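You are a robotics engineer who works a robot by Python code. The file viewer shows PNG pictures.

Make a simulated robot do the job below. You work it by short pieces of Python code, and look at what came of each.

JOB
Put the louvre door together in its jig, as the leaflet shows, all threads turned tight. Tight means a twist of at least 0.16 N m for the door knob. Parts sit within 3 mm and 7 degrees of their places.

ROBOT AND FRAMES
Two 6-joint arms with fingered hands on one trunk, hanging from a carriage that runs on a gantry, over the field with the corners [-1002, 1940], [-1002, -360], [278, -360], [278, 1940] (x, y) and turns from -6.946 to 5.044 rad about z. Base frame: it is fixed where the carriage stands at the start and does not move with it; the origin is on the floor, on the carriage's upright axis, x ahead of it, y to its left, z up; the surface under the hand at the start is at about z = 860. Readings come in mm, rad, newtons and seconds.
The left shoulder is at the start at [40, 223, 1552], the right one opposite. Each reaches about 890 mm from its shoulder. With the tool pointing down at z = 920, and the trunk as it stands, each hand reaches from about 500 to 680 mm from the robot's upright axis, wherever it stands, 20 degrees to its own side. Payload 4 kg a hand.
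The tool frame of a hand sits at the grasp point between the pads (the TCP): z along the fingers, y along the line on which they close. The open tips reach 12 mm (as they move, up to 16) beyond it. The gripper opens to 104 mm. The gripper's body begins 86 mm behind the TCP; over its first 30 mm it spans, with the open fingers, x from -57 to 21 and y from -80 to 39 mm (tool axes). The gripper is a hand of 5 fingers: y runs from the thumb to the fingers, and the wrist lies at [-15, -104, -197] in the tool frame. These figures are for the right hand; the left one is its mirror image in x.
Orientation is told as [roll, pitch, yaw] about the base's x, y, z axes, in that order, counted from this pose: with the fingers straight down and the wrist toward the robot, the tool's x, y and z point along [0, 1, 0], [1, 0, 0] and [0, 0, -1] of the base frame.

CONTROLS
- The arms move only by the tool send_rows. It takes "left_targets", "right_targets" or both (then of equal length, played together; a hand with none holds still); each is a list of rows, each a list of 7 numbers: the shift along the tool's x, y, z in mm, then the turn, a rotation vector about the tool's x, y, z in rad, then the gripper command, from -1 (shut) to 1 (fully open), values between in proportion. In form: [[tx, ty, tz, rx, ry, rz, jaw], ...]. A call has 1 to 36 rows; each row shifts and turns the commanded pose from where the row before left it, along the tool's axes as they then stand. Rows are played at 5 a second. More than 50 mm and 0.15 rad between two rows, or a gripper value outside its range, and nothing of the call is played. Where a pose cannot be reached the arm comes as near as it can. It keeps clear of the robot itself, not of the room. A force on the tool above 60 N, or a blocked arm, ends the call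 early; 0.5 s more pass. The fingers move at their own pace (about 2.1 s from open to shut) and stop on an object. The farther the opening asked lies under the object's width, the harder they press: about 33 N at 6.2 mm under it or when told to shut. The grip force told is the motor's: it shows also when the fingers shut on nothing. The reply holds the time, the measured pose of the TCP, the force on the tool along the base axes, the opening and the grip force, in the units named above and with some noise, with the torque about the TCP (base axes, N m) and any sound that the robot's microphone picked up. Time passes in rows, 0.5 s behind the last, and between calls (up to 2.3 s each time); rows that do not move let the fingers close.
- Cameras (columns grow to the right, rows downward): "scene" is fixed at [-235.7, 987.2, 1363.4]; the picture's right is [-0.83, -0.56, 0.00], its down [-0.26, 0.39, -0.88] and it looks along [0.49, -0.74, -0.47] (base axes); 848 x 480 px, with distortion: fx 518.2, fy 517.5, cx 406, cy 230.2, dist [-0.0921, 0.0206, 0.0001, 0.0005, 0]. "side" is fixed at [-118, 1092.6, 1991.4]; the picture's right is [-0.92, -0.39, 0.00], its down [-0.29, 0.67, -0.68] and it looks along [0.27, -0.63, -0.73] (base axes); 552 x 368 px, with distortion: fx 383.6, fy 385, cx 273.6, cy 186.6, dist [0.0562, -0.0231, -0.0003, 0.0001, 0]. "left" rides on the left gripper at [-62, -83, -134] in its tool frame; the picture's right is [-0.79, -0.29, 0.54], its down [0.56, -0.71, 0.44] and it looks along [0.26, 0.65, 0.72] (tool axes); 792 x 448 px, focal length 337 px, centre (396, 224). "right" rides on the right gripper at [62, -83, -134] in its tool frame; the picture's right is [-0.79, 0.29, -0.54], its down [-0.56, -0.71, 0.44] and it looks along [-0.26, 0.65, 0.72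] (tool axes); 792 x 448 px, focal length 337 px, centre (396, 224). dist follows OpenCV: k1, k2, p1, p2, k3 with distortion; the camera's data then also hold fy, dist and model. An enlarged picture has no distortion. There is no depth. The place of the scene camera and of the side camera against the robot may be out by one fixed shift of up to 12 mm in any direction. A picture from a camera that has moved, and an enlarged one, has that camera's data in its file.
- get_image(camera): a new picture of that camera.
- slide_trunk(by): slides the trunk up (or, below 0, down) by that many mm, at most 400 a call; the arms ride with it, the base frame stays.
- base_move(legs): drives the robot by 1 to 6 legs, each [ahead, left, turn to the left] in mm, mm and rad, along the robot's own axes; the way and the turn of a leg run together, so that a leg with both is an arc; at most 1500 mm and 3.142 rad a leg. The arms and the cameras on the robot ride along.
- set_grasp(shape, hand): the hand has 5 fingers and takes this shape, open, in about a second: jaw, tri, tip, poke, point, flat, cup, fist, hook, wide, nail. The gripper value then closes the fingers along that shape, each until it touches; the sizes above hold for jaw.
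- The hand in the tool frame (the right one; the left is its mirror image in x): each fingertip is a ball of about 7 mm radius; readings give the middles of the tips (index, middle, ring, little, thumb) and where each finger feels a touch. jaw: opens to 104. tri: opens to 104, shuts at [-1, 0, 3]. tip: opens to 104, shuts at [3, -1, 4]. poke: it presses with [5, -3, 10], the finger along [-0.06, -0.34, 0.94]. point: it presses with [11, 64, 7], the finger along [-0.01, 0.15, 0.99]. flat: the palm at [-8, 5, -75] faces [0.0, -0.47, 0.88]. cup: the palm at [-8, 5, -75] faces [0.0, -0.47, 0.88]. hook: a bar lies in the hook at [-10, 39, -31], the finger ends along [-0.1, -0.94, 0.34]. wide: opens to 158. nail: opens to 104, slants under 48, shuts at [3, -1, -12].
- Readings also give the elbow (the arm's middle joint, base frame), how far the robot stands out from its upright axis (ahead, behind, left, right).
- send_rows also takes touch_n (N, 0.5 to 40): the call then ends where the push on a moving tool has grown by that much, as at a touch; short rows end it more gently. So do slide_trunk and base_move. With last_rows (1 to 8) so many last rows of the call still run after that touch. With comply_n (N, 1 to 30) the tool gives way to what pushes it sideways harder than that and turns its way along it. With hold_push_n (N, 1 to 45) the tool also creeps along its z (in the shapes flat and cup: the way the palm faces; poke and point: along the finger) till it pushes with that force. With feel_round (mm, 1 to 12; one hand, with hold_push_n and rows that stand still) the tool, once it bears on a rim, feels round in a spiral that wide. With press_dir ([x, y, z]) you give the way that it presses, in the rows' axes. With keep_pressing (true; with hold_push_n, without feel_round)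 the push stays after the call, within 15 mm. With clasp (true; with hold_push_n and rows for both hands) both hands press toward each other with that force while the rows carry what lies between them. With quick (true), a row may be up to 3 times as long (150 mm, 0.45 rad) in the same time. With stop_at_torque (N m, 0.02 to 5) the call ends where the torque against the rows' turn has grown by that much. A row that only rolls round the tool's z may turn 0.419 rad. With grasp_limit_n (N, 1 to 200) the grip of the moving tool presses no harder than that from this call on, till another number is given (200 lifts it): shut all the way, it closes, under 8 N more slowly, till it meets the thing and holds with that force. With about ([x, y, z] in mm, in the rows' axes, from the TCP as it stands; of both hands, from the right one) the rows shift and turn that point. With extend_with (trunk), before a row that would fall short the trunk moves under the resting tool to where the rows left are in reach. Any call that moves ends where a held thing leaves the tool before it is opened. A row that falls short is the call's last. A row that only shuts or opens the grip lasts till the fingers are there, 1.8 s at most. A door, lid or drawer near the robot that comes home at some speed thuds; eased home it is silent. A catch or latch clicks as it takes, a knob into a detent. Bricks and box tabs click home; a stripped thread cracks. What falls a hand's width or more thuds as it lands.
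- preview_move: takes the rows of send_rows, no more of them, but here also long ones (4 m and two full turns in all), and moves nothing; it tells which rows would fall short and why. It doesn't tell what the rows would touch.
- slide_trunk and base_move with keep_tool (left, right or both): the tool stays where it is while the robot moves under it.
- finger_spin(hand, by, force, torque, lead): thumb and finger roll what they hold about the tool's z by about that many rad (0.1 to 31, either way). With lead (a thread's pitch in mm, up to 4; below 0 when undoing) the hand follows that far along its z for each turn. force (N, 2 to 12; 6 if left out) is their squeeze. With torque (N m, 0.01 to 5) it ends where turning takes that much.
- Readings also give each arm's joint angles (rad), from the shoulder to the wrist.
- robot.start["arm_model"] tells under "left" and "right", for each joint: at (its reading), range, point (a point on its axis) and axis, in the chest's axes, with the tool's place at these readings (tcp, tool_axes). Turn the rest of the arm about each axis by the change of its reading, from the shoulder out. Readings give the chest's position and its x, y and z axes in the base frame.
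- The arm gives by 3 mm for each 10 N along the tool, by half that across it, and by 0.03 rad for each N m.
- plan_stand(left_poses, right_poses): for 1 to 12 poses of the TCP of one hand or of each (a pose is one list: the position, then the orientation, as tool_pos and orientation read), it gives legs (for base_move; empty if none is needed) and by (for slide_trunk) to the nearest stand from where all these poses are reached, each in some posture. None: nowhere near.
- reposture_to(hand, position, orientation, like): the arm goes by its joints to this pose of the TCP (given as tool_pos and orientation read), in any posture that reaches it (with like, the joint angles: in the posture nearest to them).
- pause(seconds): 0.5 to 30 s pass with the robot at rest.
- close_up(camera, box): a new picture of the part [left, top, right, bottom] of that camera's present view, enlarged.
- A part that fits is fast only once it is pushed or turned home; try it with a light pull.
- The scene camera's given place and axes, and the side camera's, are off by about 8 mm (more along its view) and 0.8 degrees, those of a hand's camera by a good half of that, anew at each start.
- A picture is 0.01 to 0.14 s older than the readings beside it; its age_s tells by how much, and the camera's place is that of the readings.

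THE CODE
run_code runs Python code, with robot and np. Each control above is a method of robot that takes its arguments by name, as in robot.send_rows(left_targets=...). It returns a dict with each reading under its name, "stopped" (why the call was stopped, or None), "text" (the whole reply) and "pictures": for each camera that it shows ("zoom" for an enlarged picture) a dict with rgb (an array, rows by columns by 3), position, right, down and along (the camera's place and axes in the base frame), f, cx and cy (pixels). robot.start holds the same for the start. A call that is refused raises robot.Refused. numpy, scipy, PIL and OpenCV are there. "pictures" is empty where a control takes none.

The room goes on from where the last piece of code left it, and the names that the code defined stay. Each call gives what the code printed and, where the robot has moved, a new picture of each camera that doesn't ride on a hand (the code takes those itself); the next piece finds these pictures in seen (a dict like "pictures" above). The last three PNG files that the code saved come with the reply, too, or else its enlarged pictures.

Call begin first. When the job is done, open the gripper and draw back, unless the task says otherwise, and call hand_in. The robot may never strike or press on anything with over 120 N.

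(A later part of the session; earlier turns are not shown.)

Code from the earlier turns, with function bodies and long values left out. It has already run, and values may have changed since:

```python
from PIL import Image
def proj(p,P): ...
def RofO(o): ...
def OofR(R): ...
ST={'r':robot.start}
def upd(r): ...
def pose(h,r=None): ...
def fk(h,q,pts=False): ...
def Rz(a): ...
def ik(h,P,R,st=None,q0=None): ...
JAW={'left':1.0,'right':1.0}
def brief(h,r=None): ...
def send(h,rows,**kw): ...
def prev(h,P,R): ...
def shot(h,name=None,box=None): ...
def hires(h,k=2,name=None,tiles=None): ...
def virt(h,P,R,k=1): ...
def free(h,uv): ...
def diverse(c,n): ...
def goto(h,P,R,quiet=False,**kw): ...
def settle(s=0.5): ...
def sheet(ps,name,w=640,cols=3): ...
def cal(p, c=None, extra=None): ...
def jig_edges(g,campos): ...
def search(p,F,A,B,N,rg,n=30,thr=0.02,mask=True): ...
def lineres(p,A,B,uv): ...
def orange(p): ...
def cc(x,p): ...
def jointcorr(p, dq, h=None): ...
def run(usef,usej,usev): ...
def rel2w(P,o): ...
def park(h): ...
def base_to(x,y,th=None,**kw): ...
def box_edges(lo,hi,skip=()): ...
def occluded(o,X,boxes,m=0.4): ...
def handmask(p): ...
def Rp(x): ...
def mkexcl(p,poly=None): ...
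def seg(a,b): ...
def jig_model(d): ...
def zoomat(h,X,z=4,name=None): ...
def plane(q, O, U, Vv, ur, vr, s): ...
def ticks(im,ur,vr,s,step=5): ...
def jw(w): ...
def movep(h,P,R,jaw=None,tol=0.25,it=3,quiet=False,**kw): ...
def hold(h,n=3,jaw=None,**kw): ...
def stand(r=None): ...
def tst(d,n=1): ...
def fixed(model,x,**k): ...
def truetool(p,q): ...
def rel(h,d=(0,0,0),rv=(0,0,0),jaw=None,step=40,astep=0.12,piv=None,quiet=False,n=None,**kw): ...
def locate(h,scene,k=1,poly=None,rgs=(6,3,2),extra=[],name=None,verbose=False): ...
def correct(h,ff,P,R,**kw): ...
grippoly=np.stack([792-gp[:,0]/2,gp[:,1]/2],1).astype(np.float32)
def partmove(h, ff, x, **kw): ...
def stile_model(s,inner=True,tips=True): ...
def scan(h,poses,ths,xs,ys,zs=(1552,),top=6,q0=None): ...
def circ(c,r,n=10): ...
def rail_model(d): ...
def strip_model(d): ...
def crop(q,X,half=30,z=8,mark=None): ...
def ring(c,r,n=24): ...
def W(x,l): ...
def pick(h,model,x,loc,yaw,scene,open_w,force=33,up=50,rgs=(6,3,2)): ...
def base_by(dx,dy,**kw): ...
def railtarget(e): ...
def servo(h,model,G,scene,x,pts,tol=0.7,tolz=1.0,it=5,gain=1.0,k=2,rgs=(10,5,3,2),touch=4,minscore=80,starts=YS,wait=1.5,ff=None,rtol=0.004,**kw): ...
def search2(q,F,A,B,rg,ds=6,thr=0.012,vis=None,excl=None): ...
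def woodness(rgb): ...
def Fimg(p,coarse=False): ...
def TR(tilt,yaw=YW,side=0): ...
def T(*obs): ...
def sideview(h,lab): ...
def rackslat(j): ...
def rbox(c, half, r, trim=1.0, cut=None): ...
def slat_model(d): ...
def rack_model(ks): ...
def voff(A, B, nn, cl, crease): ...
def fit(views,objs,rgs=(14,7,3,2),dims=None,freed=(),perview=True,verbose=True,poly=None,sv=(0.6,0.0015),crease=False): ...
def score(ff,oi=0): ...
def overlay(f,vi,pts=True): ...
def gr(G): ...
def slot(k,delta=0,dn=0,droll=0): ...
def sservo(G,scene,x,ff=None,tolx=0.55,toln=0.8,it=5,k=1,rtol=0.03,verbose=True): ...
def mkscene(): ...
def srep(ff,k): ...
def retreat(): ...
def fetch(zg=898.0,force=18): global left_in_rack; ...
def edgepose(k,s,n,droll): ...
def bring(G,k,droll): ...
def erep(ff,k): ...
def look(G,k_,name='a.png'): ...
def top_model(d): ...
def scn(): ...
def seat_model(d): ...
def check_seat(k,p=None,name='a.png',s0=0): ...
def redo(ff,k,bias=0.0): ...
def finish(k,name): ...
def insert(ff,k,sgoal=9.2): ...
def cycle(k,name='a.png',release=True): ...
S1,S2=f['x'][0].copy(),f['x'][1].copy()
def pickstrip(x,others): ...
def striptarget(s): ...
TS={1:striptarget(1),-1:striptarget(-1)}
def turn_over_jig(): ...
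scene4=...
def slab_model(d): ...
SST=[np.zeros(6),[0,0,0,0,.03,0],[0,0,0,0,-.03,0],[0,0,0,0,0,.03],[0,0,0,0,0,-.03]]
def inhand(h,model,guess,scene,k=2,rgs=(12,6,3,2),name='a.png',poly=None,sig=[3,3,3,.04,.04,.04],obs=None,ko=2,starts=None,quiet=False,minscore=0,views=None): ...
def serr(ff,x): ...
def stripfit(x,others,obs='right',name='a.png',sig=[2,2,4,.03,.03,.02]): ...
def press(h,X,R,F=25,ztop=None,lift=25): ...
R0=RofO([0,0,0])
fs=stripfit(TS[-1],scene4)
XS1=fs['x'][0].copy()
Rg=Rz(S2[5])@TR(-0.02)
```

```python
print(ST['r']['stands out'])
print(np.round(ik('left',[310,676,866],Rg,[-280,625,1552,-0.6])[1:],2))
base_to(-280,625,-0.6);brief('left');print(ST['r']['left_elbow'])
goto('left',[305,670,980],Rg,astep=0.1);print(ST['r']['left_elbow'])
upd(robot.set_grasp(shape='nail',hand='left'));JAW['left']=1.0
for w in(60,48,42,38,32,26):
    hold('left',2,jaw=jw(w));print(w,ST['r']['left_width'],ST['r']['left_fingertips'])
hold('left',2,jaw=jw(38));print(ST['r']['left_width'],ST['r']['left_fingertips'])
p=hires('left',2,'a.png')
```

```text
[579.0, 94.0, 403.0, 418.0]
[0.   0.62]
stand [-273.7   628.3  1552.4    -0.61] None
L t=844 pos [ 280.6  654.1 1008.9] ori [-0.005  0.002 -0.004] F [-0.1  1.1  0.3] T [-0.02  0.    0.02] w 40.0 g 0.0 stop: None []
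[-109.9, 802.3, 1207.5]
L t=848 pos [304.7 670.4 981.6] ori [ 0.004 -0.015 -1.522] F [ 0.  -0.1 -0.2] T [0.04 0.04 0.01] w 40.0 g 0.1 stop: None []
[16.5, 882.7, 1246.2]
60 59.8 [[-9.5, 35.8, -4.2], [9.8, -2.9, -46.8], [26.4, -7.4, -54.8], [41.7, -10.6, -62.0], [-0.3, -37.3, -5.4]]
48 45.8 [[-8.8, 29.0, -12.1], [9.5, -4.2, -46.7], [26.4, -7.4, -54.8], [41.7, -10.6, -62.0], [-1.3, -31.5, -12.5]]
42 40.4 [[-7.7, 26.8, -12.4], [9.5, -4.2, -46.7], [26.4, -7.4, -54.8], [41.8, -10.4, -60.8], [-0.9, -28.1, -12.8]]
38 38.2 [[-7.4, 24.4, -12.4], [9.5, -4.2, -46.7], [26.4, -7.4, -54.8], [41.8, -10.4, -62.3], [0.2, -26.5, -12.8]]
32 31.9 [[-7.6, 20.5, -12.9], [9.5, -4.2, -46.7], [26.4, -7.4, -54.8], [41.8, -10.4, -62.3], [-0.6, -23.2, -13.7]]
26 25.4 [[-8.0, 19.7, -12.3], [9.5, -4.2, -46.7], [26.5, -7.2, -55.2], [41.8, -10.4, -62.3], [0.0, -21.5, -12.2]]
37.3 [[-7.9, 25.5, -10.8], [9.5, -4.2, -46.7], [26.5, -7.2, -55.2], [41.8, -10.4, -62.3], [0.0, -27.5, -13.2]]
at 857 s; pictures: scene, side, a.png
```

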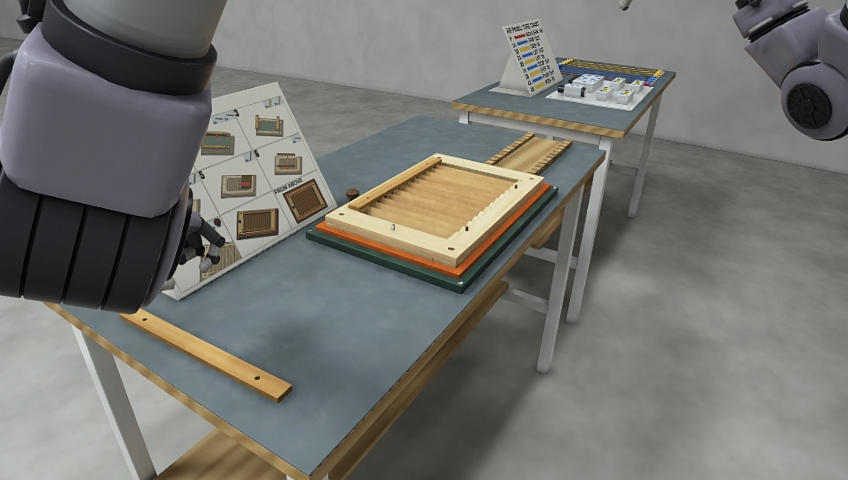

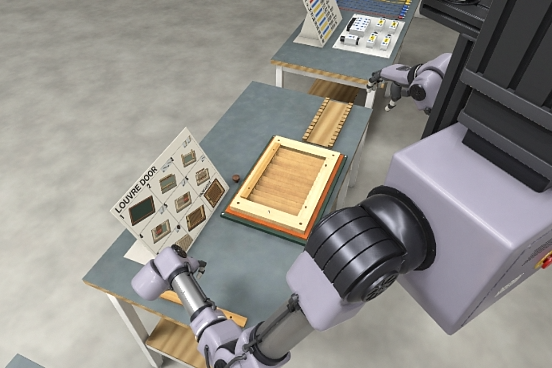

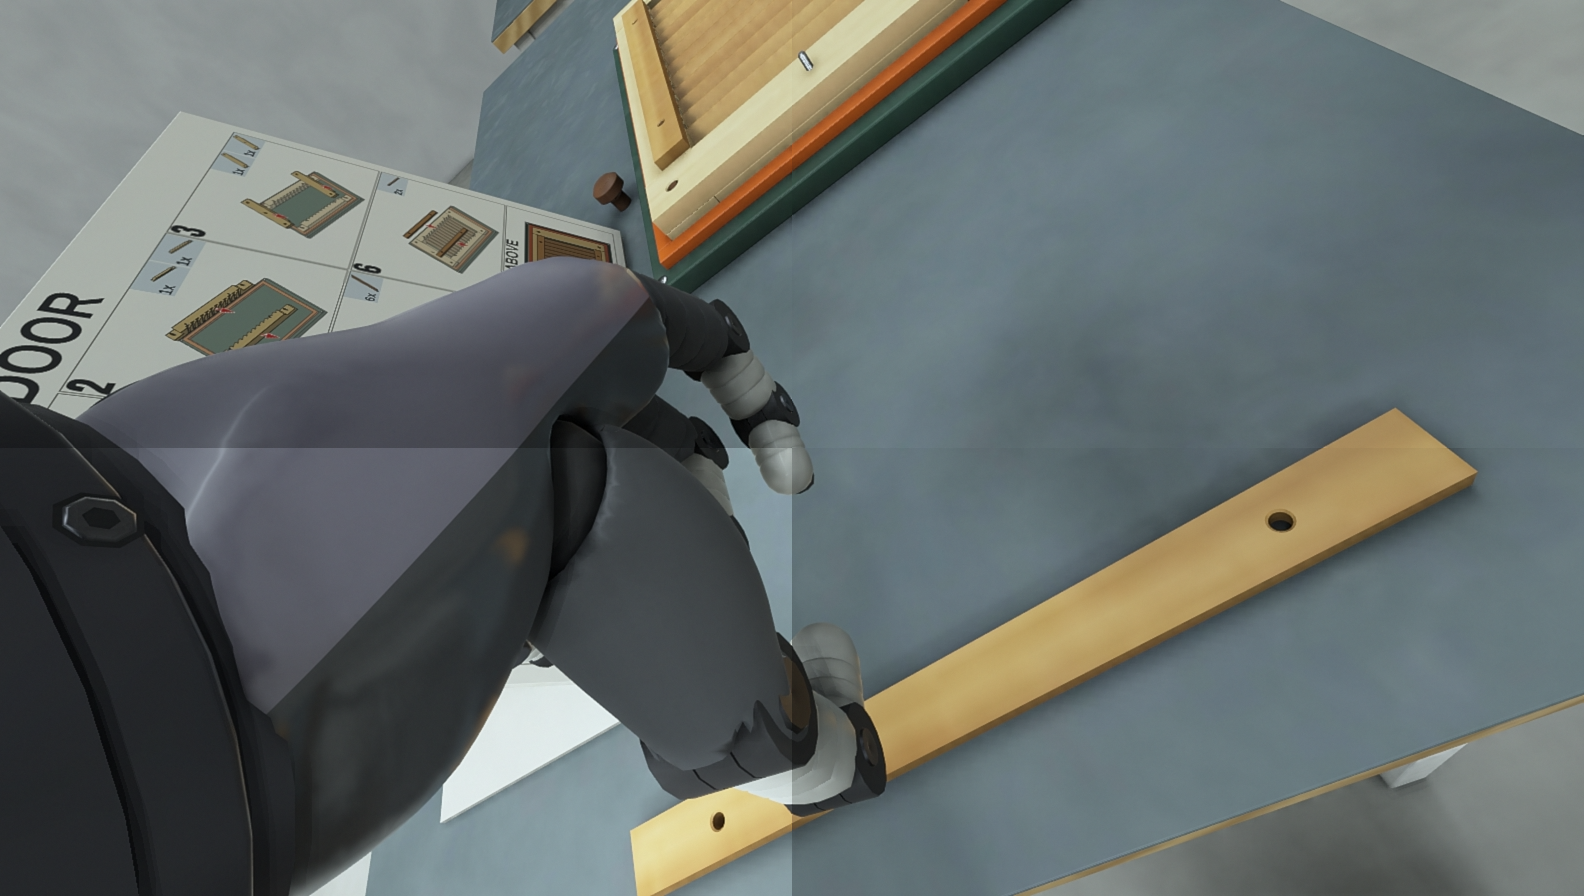

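```python
NM=np.array([-3.8,-0.9,-12.5])
Rg=RofO([0,0,S2[5]-np.pi/2+0.172])
Pg=W(S2,[0,0,7.5])-Rg@NM;print(Pg)
assert goto('left',Pg+[0,0,35],Rg,jaw=jw(40),step=15) is not None;settle(1)
sc2=[fixed(strip_model,S2)]
fl=locate('left',sc2,k=2,poly=grippoly,rgs=(14,8,5,3,2),name='a.png')
r=correct('left',fl,Pg+[0,0,12],Rg,touch_n=3,step=5);settle(1)
fl=locate('left',sc2,k=2,poly=grippoly,rgs=(8,5,3,2),name='b.png')
Pt,Rt=fl['tool'];print([(Rp(S2).T@(Pt+Rt@np.array(t)-S2[:3])).round(1) for t in np.array(ST['r']['left_fingertips'])[[0,4]]])
```

```text
[313.957 675.909 855.032]
L t=859 pos [312.8 677.  887.6] ori [-0.001  0.002 -1.349] F [-0.3  0.4 -0.3] T [-0.03 -0.01 -0.01] w 38.6 g 0.1 stop: None []
seen tool [313.64 677.17 886.28] [0.0, 0.0018, -1.3478] n 116
L t=861 pos [313.7 673.1 869.9] ori [ 0.    -0.007 -1.348] F [ 0.2 -0.2  0.1] T [-0.02 -0.01  0.  ] w 38.6 g 0.1 stop: None []
seen tool [314.07 675.41 868.12] [0.0016, -0.007, -1.3478] n 99
[array([  0.9, -27.8,  20.1]), array([-1.2, 27.5, 20.7])]
at 862 s; pictures: scene, side, a.png, b.png
```

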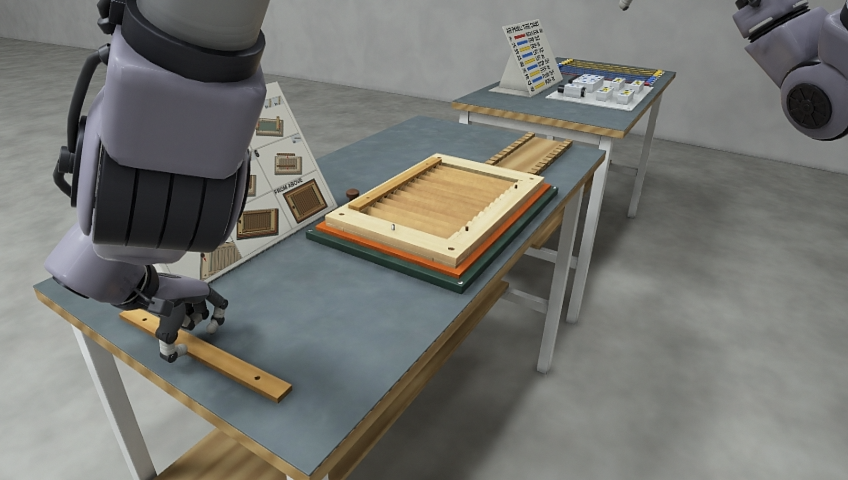

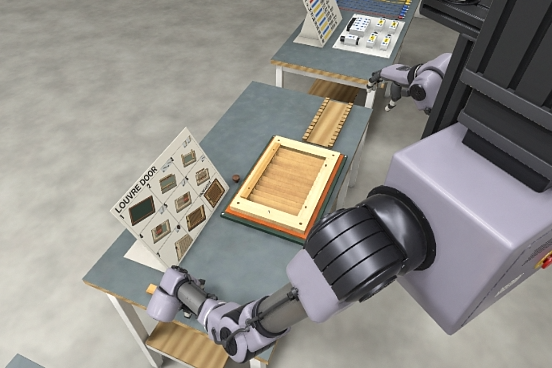

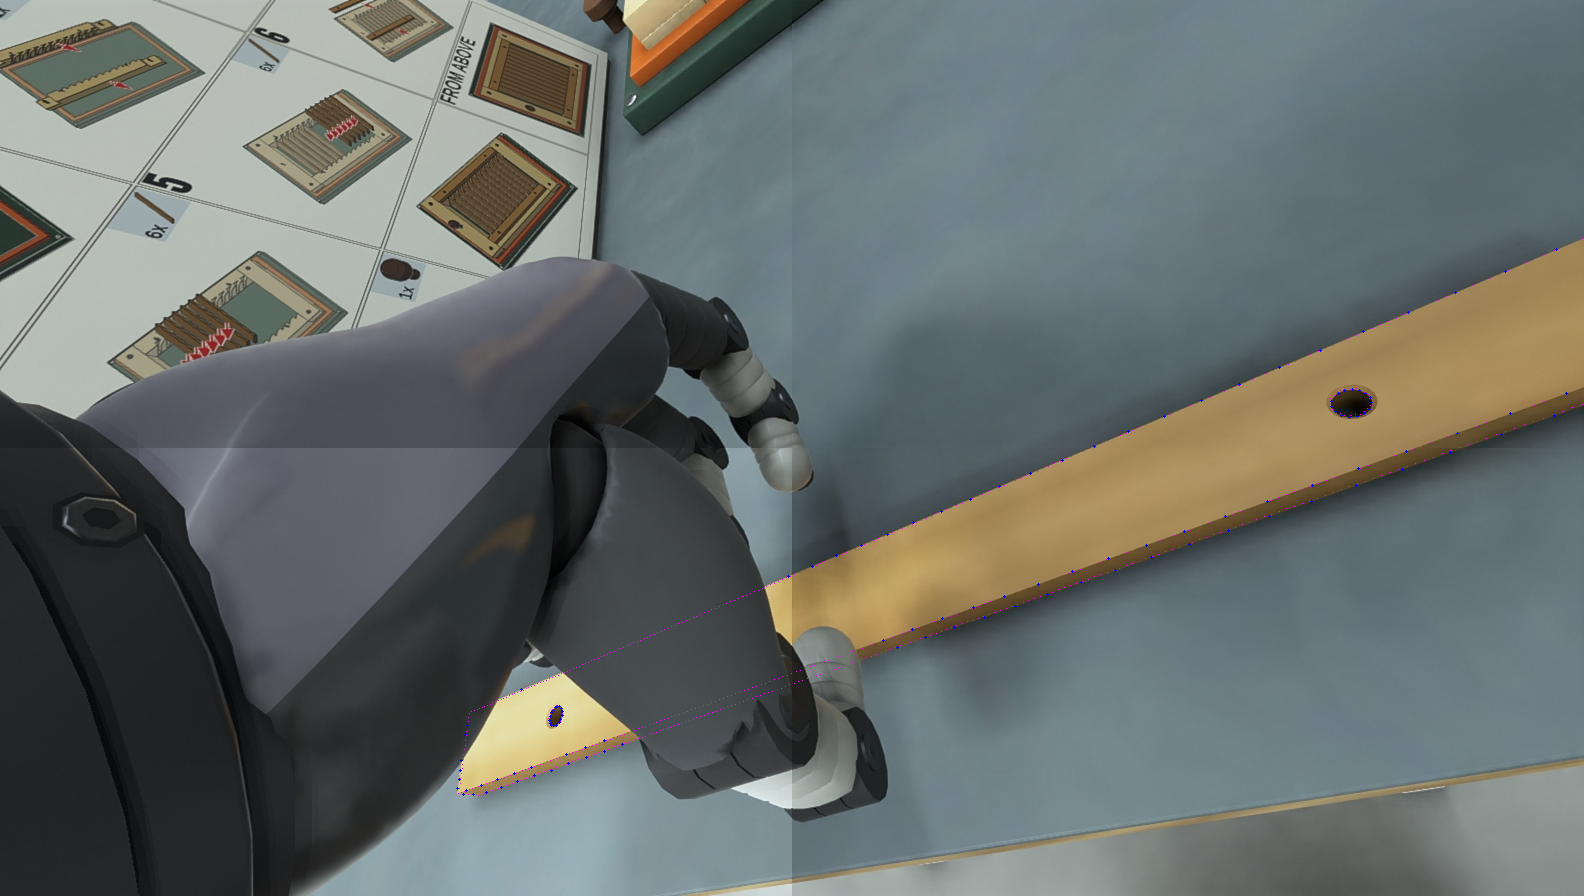

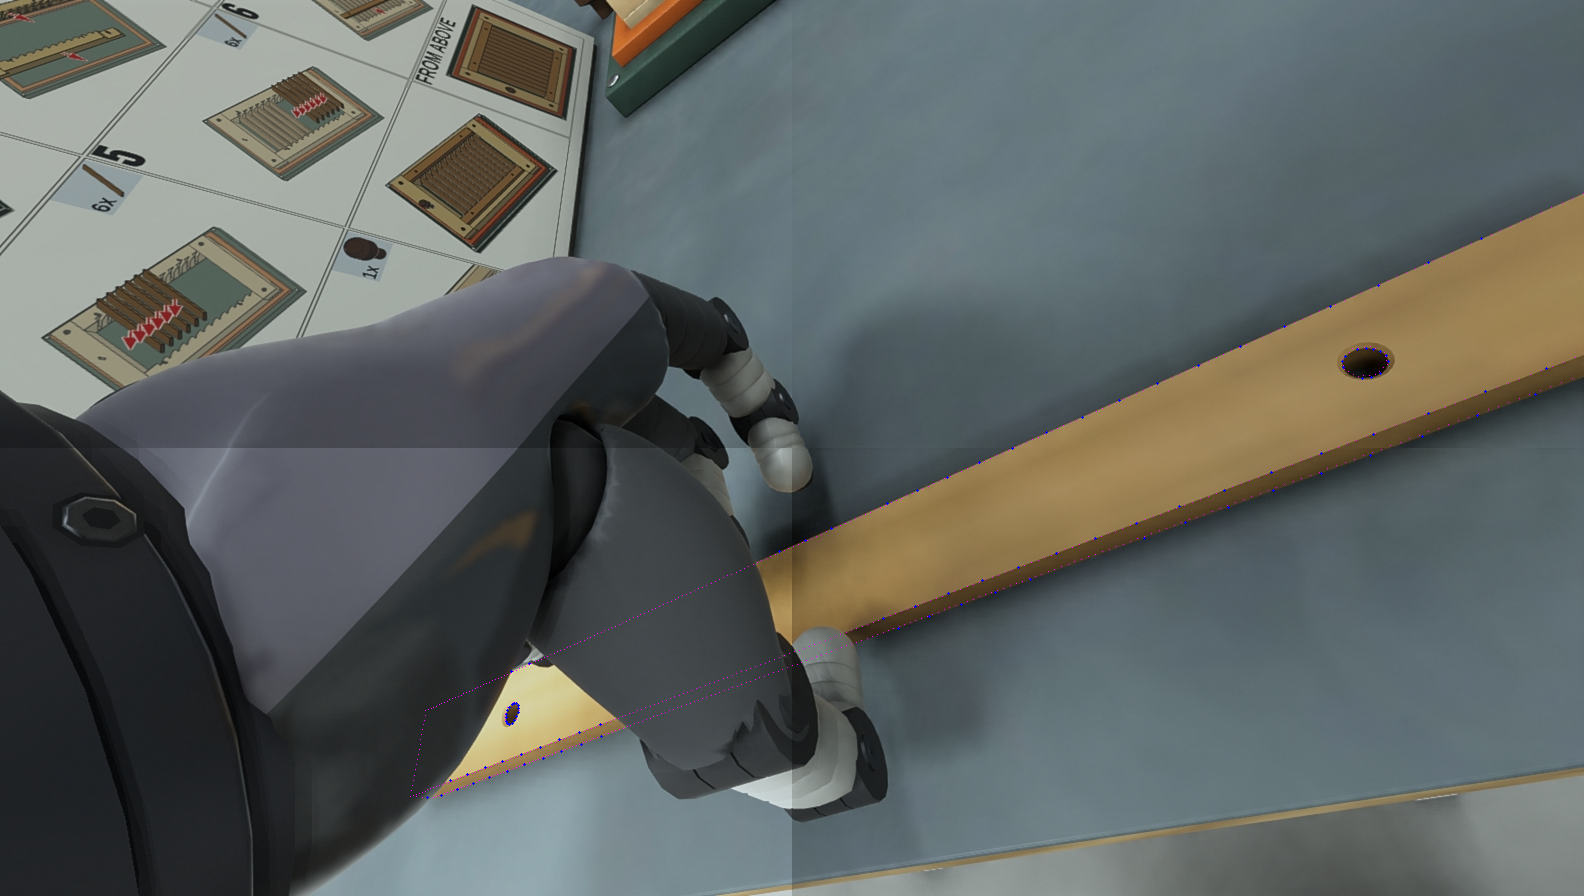

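```python
r=rel('left',[0,0,-17],step=0.8,touch_n=2.5);settle(.5);brief('left');print(ST['r'].get('left_touch'))
r=hold('left',3,hold_push_n=3);brief('left')
r=hold('left',8,jaw=-1,grasp_limit_n=10,hold_push_n=3);brief('left');print(ST['r'].get('left_touch'),ST['r']['left_fingertips'])
P,R=pose('left');Pt,Rt=truetool(p:=shot('left'),cal(p))
G=(Rt.T@(S2[:3]-Pt),Rt.T@Rp(S2))
zoomat('left',W(S2,[0,0,8]),3,'b.png')
r=rel('left',[0,0,8],step=2);settle(1.5);brief('left');print(ST['r'].get('left_touch'),ST['r']['left_fingertips'])
zoomat('left',W(S2,[0,0,16]),3,'c.png')
ff=inhand('left',strip_model,G,[],sig=[2,2,2,.05,.05,.05],starts=SST,minscore=120,rgs=(12,8,5,3,2));print(gr(ff['grip']),ff['score'])
```

```text
L t=867 pos [313.3 676.7 855.5] ori [ 0.001 -0.004 -1.348] F [-1.   0.5  0.4] T [ 0.01 -0.01 -0.01] w 38.7 g 0.1 stop: stopped in row 21 (left hand): the force on the tool changed by as much as was asked; the commanded pose now lies on the row's line, as far along as the tool got []
L t=867 pos [313.3 676.6 855.5] ori [ 0.001 -0.004 -1.348] F [0.05 0.23 0.19] T [0.   0.01 0.01] w 38.7 g 0.1 stop: None []
[[-11.4, 22.3, -4.6], None, None, None, None]
L t=868 pos [313.3 676.2 855. ] ori [ 0.003 -0.004 -1.35 ] F [-0.12  0.09  2.76] T [0.   0.04 0.02] w 39.0 g 0.1 stop: None []
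L t=870 pos [313.5 674.7 855.1] ori [ 0.001 -0.004 -1.348] F [-0.12  0.27  2.53] T [-0.02  0.03  0.01] w 24.4 g 10.1 stop: None []
[[-4.7, 12.6, -10.2], None, None, None, [-2.5, -16.0, -11.4]] [[-7.0, 17.9, -12.9], [10.9, -3.9, -56.9], [27.2, -5.9, -63.5], [41.6, -9.2, -69.3], [0.3, -20.8, -14.3]]
L t=871 pos [312.9 674.2 861.4] ori [ 0.003 -0.004 -1.348] F [-0.4  0.3 -0.4] T [ 0.02  0.   -0.06] w 23.3 g 10.4 stop: None []
L t=873 pos [312.8 674.  861.2] ori [ 0.001 -0.004 -1.348] F [ 0.11  0.26 -0.61] T [ 0.   -0.02  0.02] w 23.3 g 9.6 stop: None []
[[-4.4, 12.4, -10.4], None, None, None, [-1.5, -15.4, -13.3]] [[-6.9, 17.2, -11.7], [10.2, -3.0, -58.8], [27.7, -5.1, -65.0], [42.7, -7.9, -71.1], [0.3, -20.8, -14.3]]
part [309.48 674.94 868.06] [-0.3946, -0.0002, 0.0278] good [63] in tool [-5.37  0.43 -8.29] tool [314.6 676.5 859.8] [0.0008, -0.0066, -1.3469]
[-0.387, -0.04, 0.193] 63
at 873 s; pictures: scene, side, b.png, c.png, a.png
```

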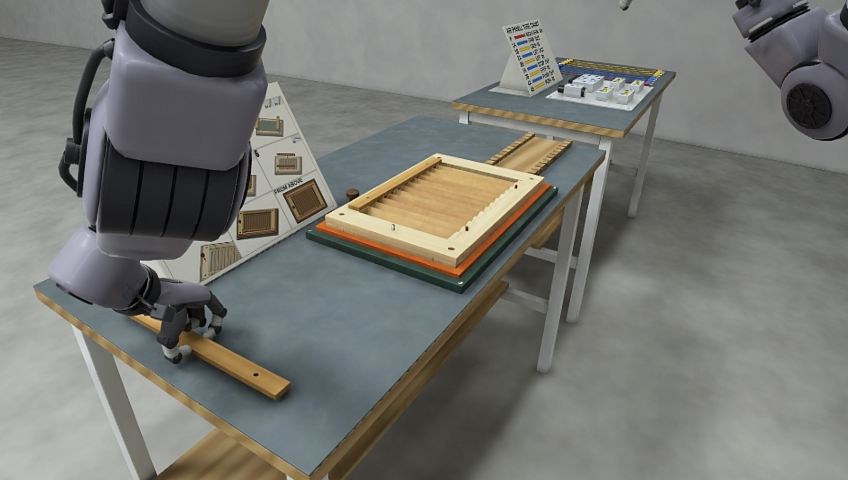

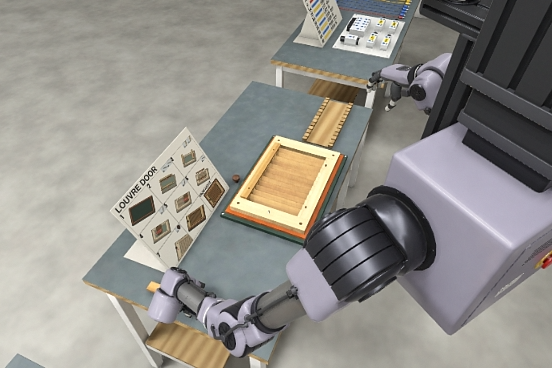

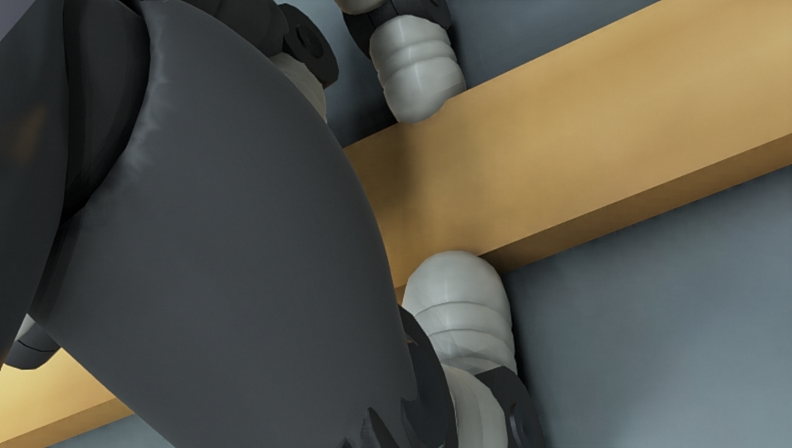

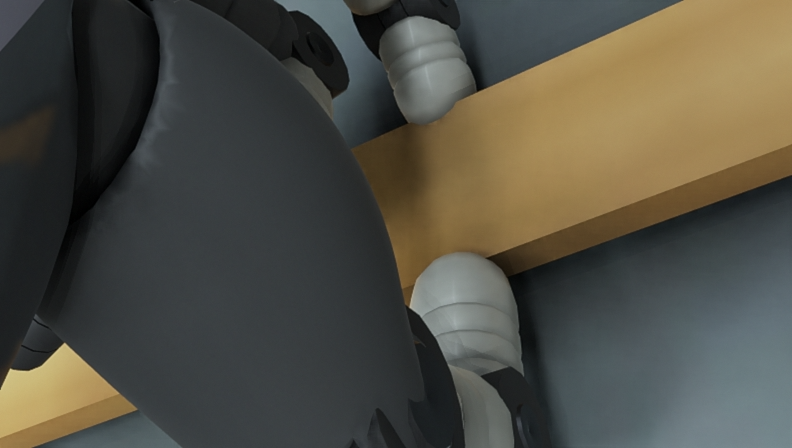

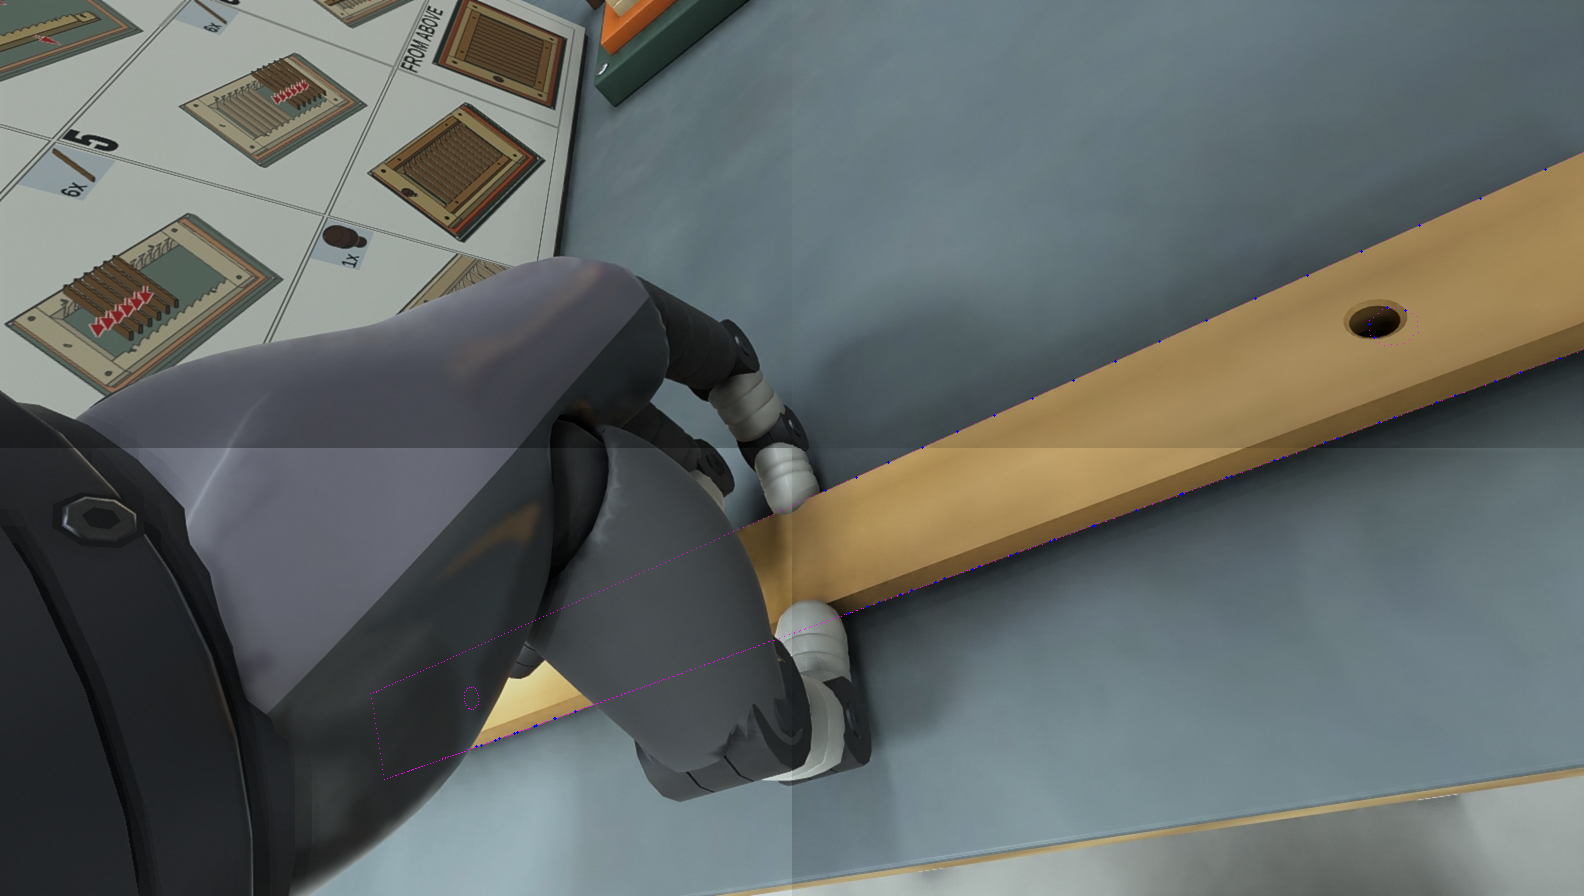

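```python
G2=G
ST2=[[0,0,dz,0,a,b] for dz in (0,) for a in(0,0.02,-0.02,0.04,-0.04) for b in (0,0.02,-0.02)]
ff=inhand('left',strip_model,G2,[],sig=[1,1,1,.01,.05,.05],starts=ST2,minscore=0,rgs=(8,5,3,2),views=ff['views']);print(gr(ff['grip']),gr(G2),G2[0],ff['score'])
for st in [(-392,501),(-370,520)]:
    print(st,[np.round(ik('left',[215,555,870],Rz(a)@Rg,[*st,1552,-0.6])[1:],2).tolist() for a in(0,0.5,1.0,1.52)])
for st in [(-504,30),(-480,30),(-480,0),(-470,-30)]:
    print(st,[np.round(ik('left',[118,92,z],RofO([0,0,0.172]),[*st,1552,-0.6])[1:],2).tolist() for z in(900,940)])
```

```text
part [310.44 676.71 868.1 ] [0.001, 0.0004, 0.0272] good [54] in tool [-2.97 -0.66 -9.15] tool [313.5 676.7 859. ] [0.0003, -0.0067, -1.347]
[0.008, -0.001, 0.197] [0.007, -0.001, 0.171] [-4.188 -3.031 -7.304] 54
(-392, 501) [[0.0, 0.71], [0.0, 0.69], [0.0, 0.57], [0.0, 0.5]]
(-370, 520) [[0.0, 0.72], [0.0, 0.64], [0.0, 0.52], [0.0, 0.45]]
(-504, 30) [[0.0, 0.53], [0.0, 0.54]]
(-480, 30) [[0.0, 0.5], [0.0, 0.51]]
(-480, 0) [[0.0, 0.56], [0.0, 0.57]]
(-470, -30) [[0.0, 0.6], [0.0, 0.62]]
at 873 s; pictures: a.png
```

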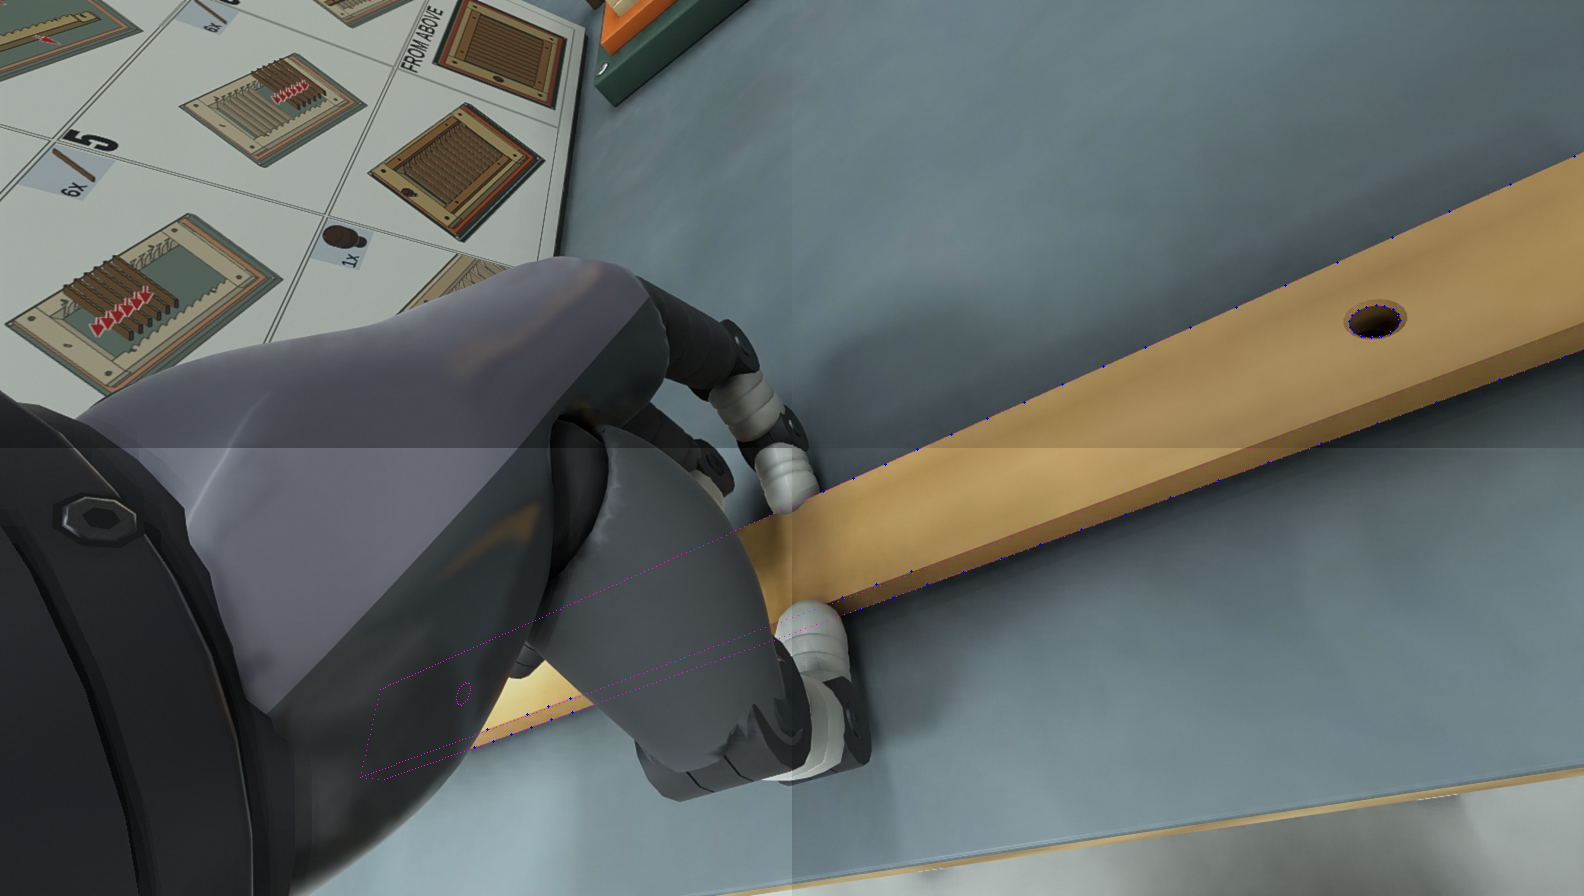

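```python
G2=ff['grip'];SG2=[1,1,1,.01,.04,.04]
def chk(name=None):
    global ff
    settle(1.5);ff=inhand('left',strip_model,G2,[],sig=SG2,starts=SST,minscore=50,rgs=(8,5,3,2),name=name);print('  grip',gr(ff['grip']),ff['score'],ST['r']['left_width'],ST['r'].get('left_touch'),ST['r'].get('left_mean force'))
rel('left',[0,0,7],step=2)
r=base_to(-392,501,-0.6);chk()
assert not r['stopped']
P,R=pose('left');print(P)
r=goto('left',[215,555,870],Rz(0.5)@Rg,step=8,astep=0.025);chk('a.png')
```

```text
L t=874 pos [312.9 674.6 868.2] ori [ 0.003 -0.004 -1.35 ] F [-0.4  0.6 -0.5] T [ 0.01 -0.03 -0.01] w 23.3 g 9.8 stop: None []
stand [-390.2    501.    1552.      -0.601] None
part [194.88 553.59 876.09] [0.0116, -0.0015, 0.0521] good [52] in tool [-3.01 -1.01 -9.56] tool [198.  553.2 866.5] [-0.0061, -0.0091, -1.3391]
  grip [0.021, 0.008, 0.18] 52 23.2 [[-6.0, 12.4, -10.3], None, None, None, [-1.7, -15.2, -13.0]] [0.05, -0.24, -0.6]
[196.1 552.3 867.9]
L t=882 pos [214.9 553.7 870.3] ori [ 0.006  0.002 -0.851] F [ 0.  -0.4 -0.8] T [-0.02  0.    0.  ] w 23.2 g 9.8 stop: None []
part [212.65 555.26 877.53] [0.0266, -0.0082, 0.5395] good [54] in tool [-3.04 -1.09 -9.58] tool [215.7 556.5 868. ] [0.0044, 0.0008, -0.852]
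  grip [0.025, 0.006, 0.179] 54 23.2 [[-6.9, 11.8, -10.3], None, None, None, [-1.3, -15.4, -12.4]] [-0.06, 0.1, -0.42]
at 883 s; pictures: scene, side, a.png
```

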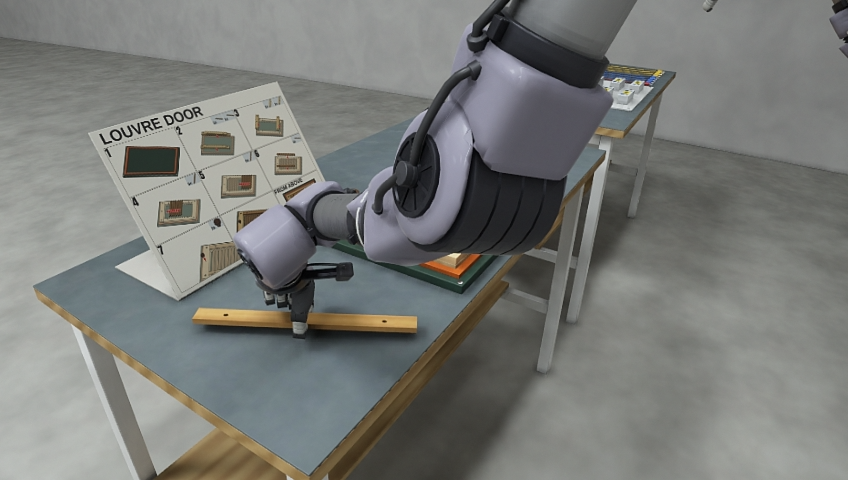

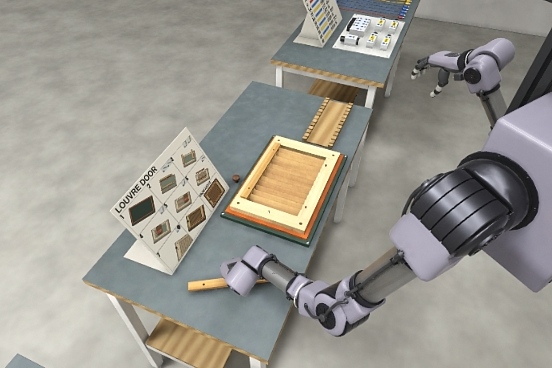

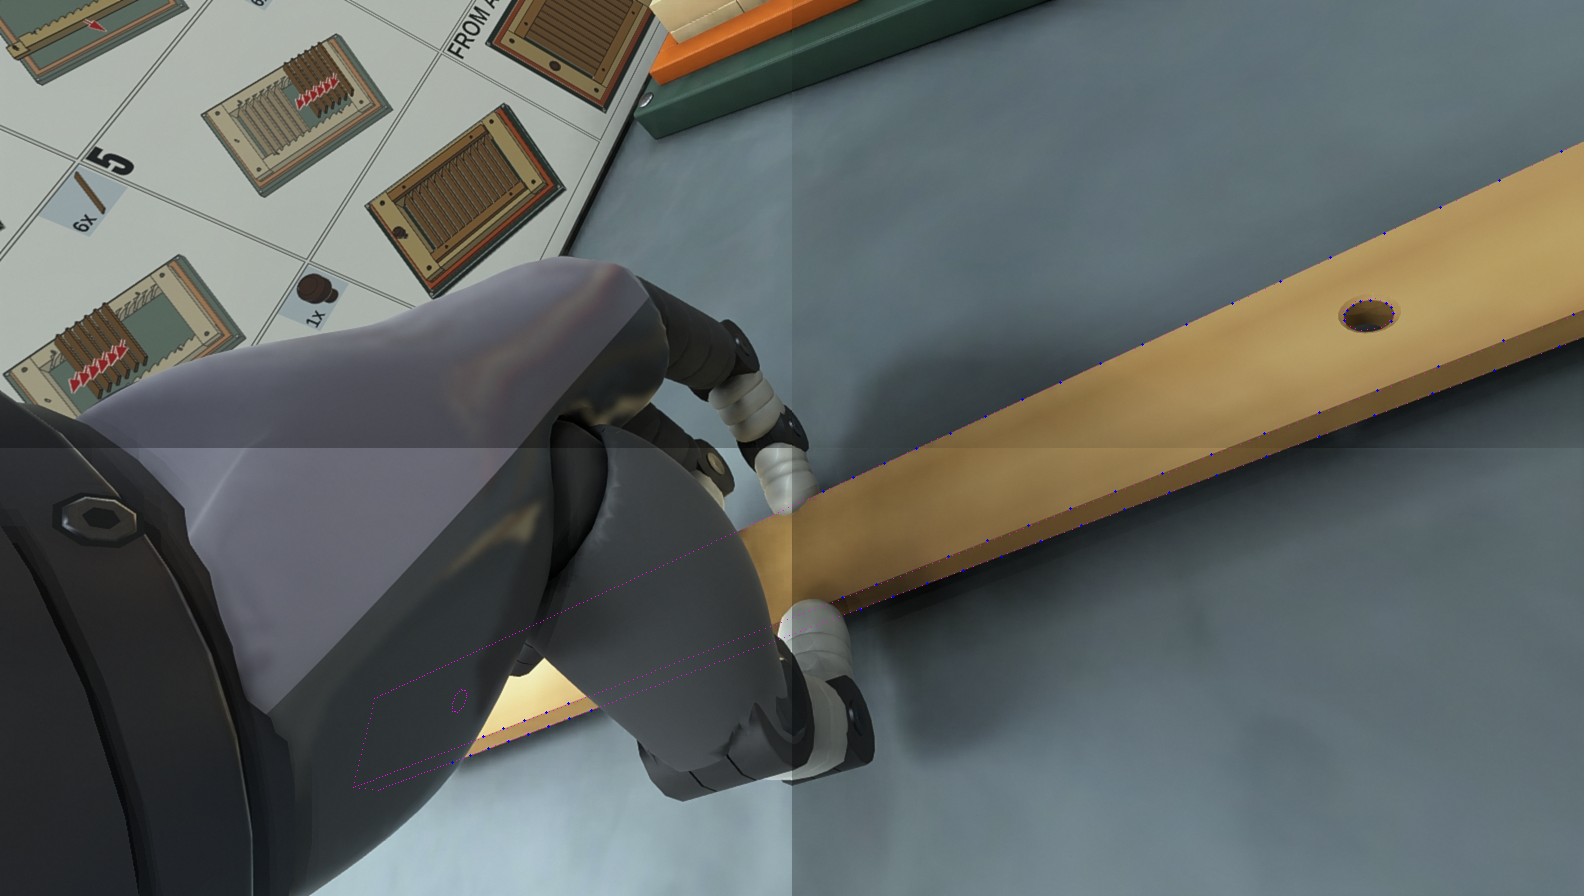

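```python
G2=ff['grip']
r=goto('left',[215,555,870],RofO([0,0,0.18]),step=8,astep=0.03);chk()
assert not r['stopped'] and abs(ff['grip'][0][2]+9.5)<1.5
r=rel('left',[0,0,62],step=5)
r=base_to(-487,38,-0.6);settle(1)
assert goto('right',[-40,-360,1080],[0.25,0.1,0.35]) is not None or True
settle(1)
ff=inhand('left',strip_model,G2,scene4+[fixed(strip_model,XS1)],sig=SG2,starts=SST,minscore=50,rgs=(14,8,5,3,2),name='a.png');print(gr(ff['grip']),ff['score'])
shot('right','b.png');
```

```text
L t=891 pos [215.  553.5 870.2] ori [-0.002  0.005  0.184] F [-0.4  0.5 -0.2] T [ 0.01 -0.03  0.02] w 23.2 g 9.9 stop: None []
part [212.27 552.67 878.51] [0.0482, 0.0017, 1.5761] good [64] in tool [ -2.73  -1.46 -10.11] tool [213.2 555.6 868.4] [-0.0038, 0.0045, 0.1831]
  grip [0.044, 0.007, 0.178] 64 23.2 [[-5.8, 11.7, -11.6], None, None, None, [-1.9, -16.2, -13.2]] [0.03, 0.05, -0.39]
L t=896 pos [216.5 553.  933.4] ori [-0.002  0.005  0.182] F [ 0.4 -0.4 -0.1] T [-0.01 -0.03 -0.02] w 23.2 g 10.3 stop: None []
stand [-487.3     40.6   1552.2     -0.601] None
R t=903 pos [ -41.1 -358.4 1080.7] ori [0.25  0.102 0.352] F [ 0.4  0.3 -0.4] T [0.   0.02 0.  ] w 64.5 g 0.2 stop: None []
part [116.    90.8  940.74] [0.046, -0.0008, 1.5767] good [62, 51, 8, 54, 25, 12, 0, 47] in tool [-2.96 -1.33 -9.93] tool [116.7  93.9 930.8] [-0.0033, 0.0054, 0.1816]
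[0.041, 0.009, 0.176] 62
at 904 s; pictures: scene, side, a.png, b.png
```

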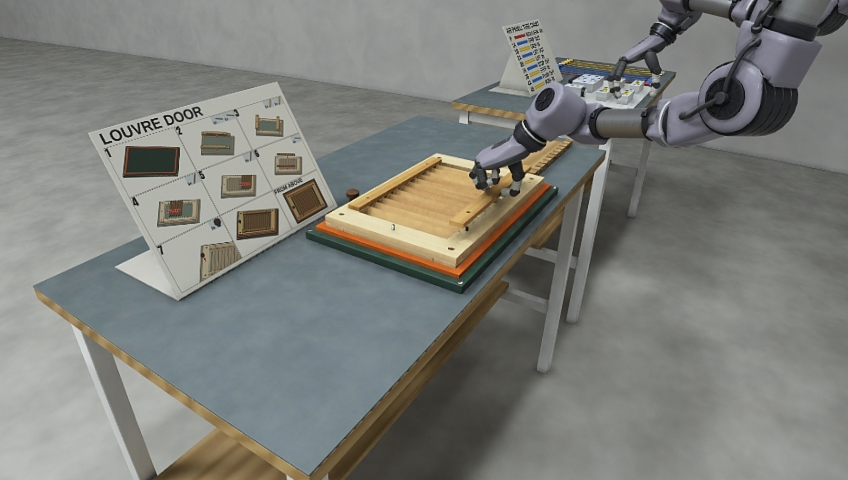

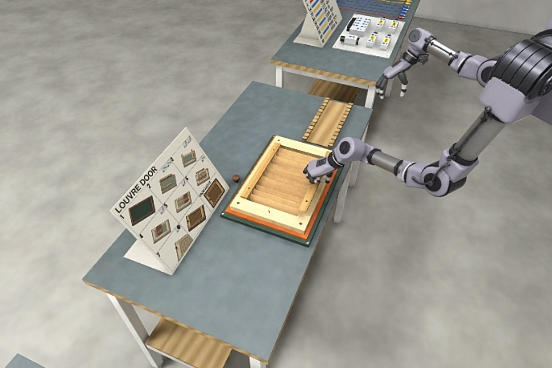

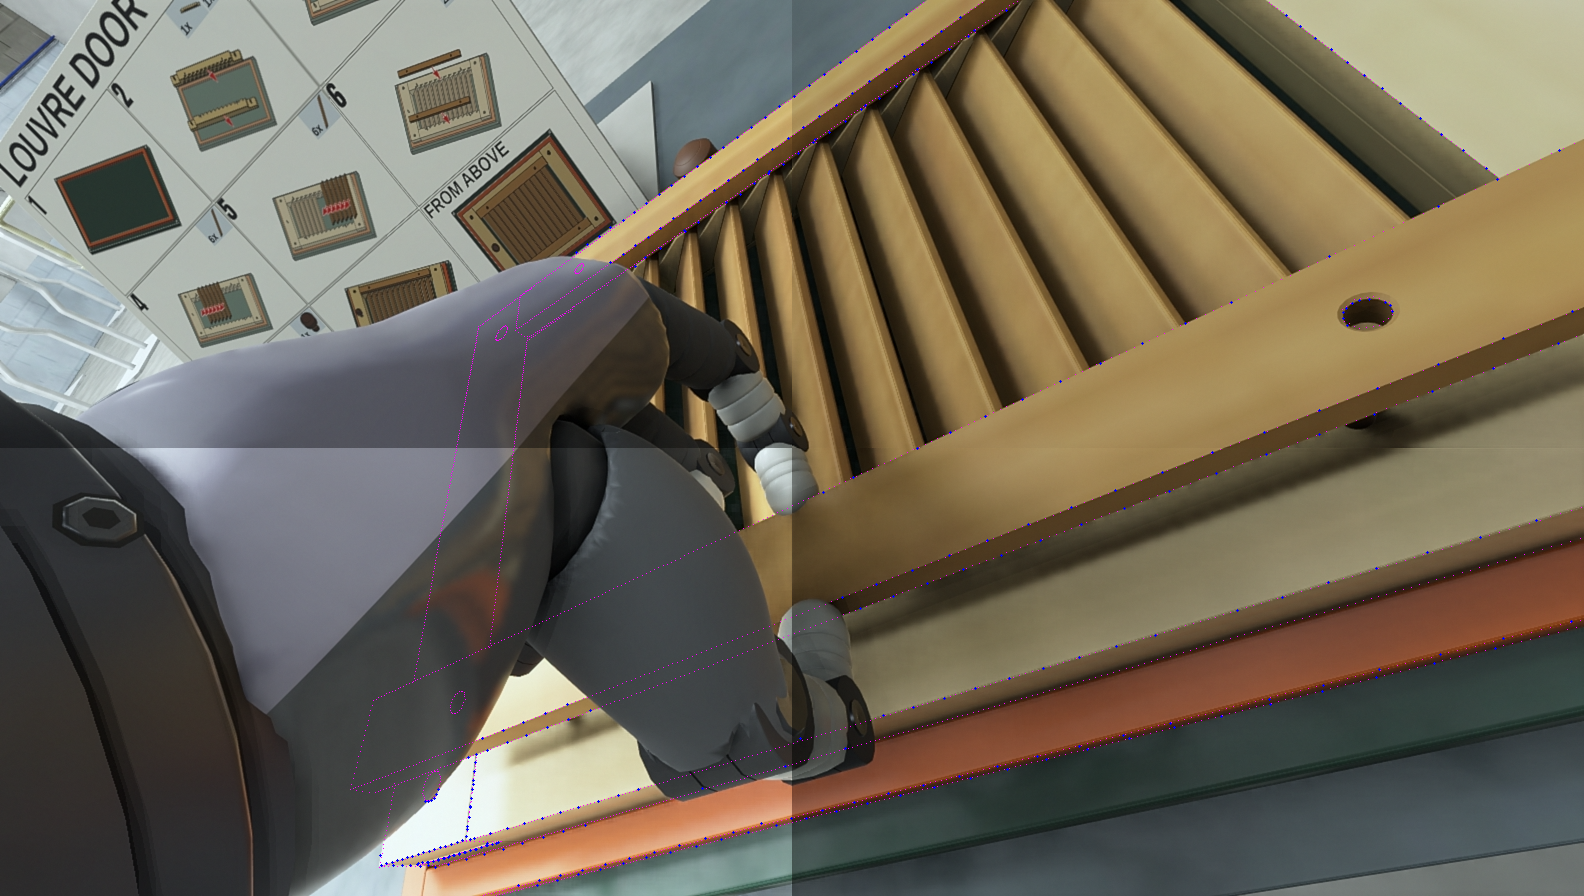

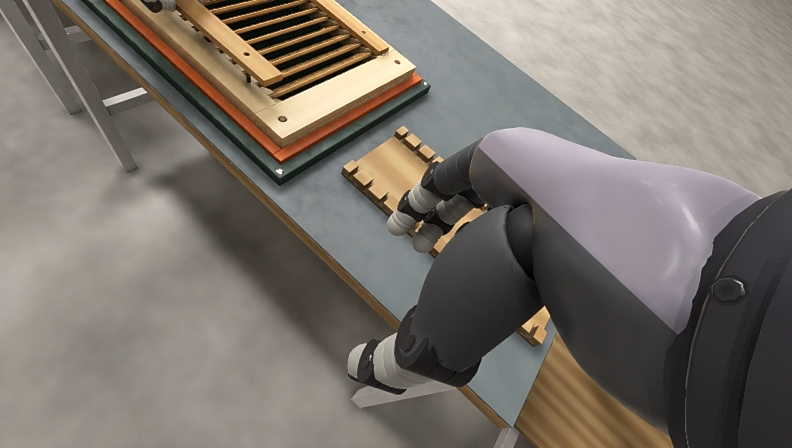

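```python
pts=np.array([[118,y,925] for y in(-79,-31,89,209,257)])
for P,o in [([-20,-300,1060],[0.25,0.1,0.75]),([20,-280,1040],[0.4,0.0,0.7]),([60,-250,1030],[0.5,-0.1,0.6]),([0,-250,1060],[0.45,-0.1,0.6])]:
    v=virt('right',np.array(P,float),RofO(o));print(P,o,proj(v,pts).round().tolist(),v['position'].round(),np.round(ik('right',P,RofO(o))[1:],2))
```

```text
[-20, -300, 1060] [0.25, 0.1, 0.75] [[379.0, 125.0], [363.0, 97.0], [328.0, 36.0], [299.0, -15.0], [288.0, -34.0]] [ -87. -328. 1211.] [0.   0.15]
[20, -280, 1040] [0.4, 0.0, 0.7] [[354.0, 162.0], [335.0, 137.0], [296.0, 84.0], [265.0, 42.0], [254.0, 28.0]] [ -46. -331. 1186.] [41.81  0.15]
[60, -250, 1030] [0.5, -0.1, 0.6] [[322.0, 210.0], [300.0, 186.0], [255.0, 136.0], [222.0, 99.0], [210.0, 86.0]] [ -14. -314. 1166.] [65.99  0.13]
[0, -250, 1060] [0.45, -0.1, 0.6] [[361.0, 208.0], [339.0, 185.0], [294.0, 137.0], [257.0, 100.0], [245.0, 87.0]] [ -78. -308. 1197.] [7.13 0.17]
at 904 s; pictures: none, as the robot has not moved
```

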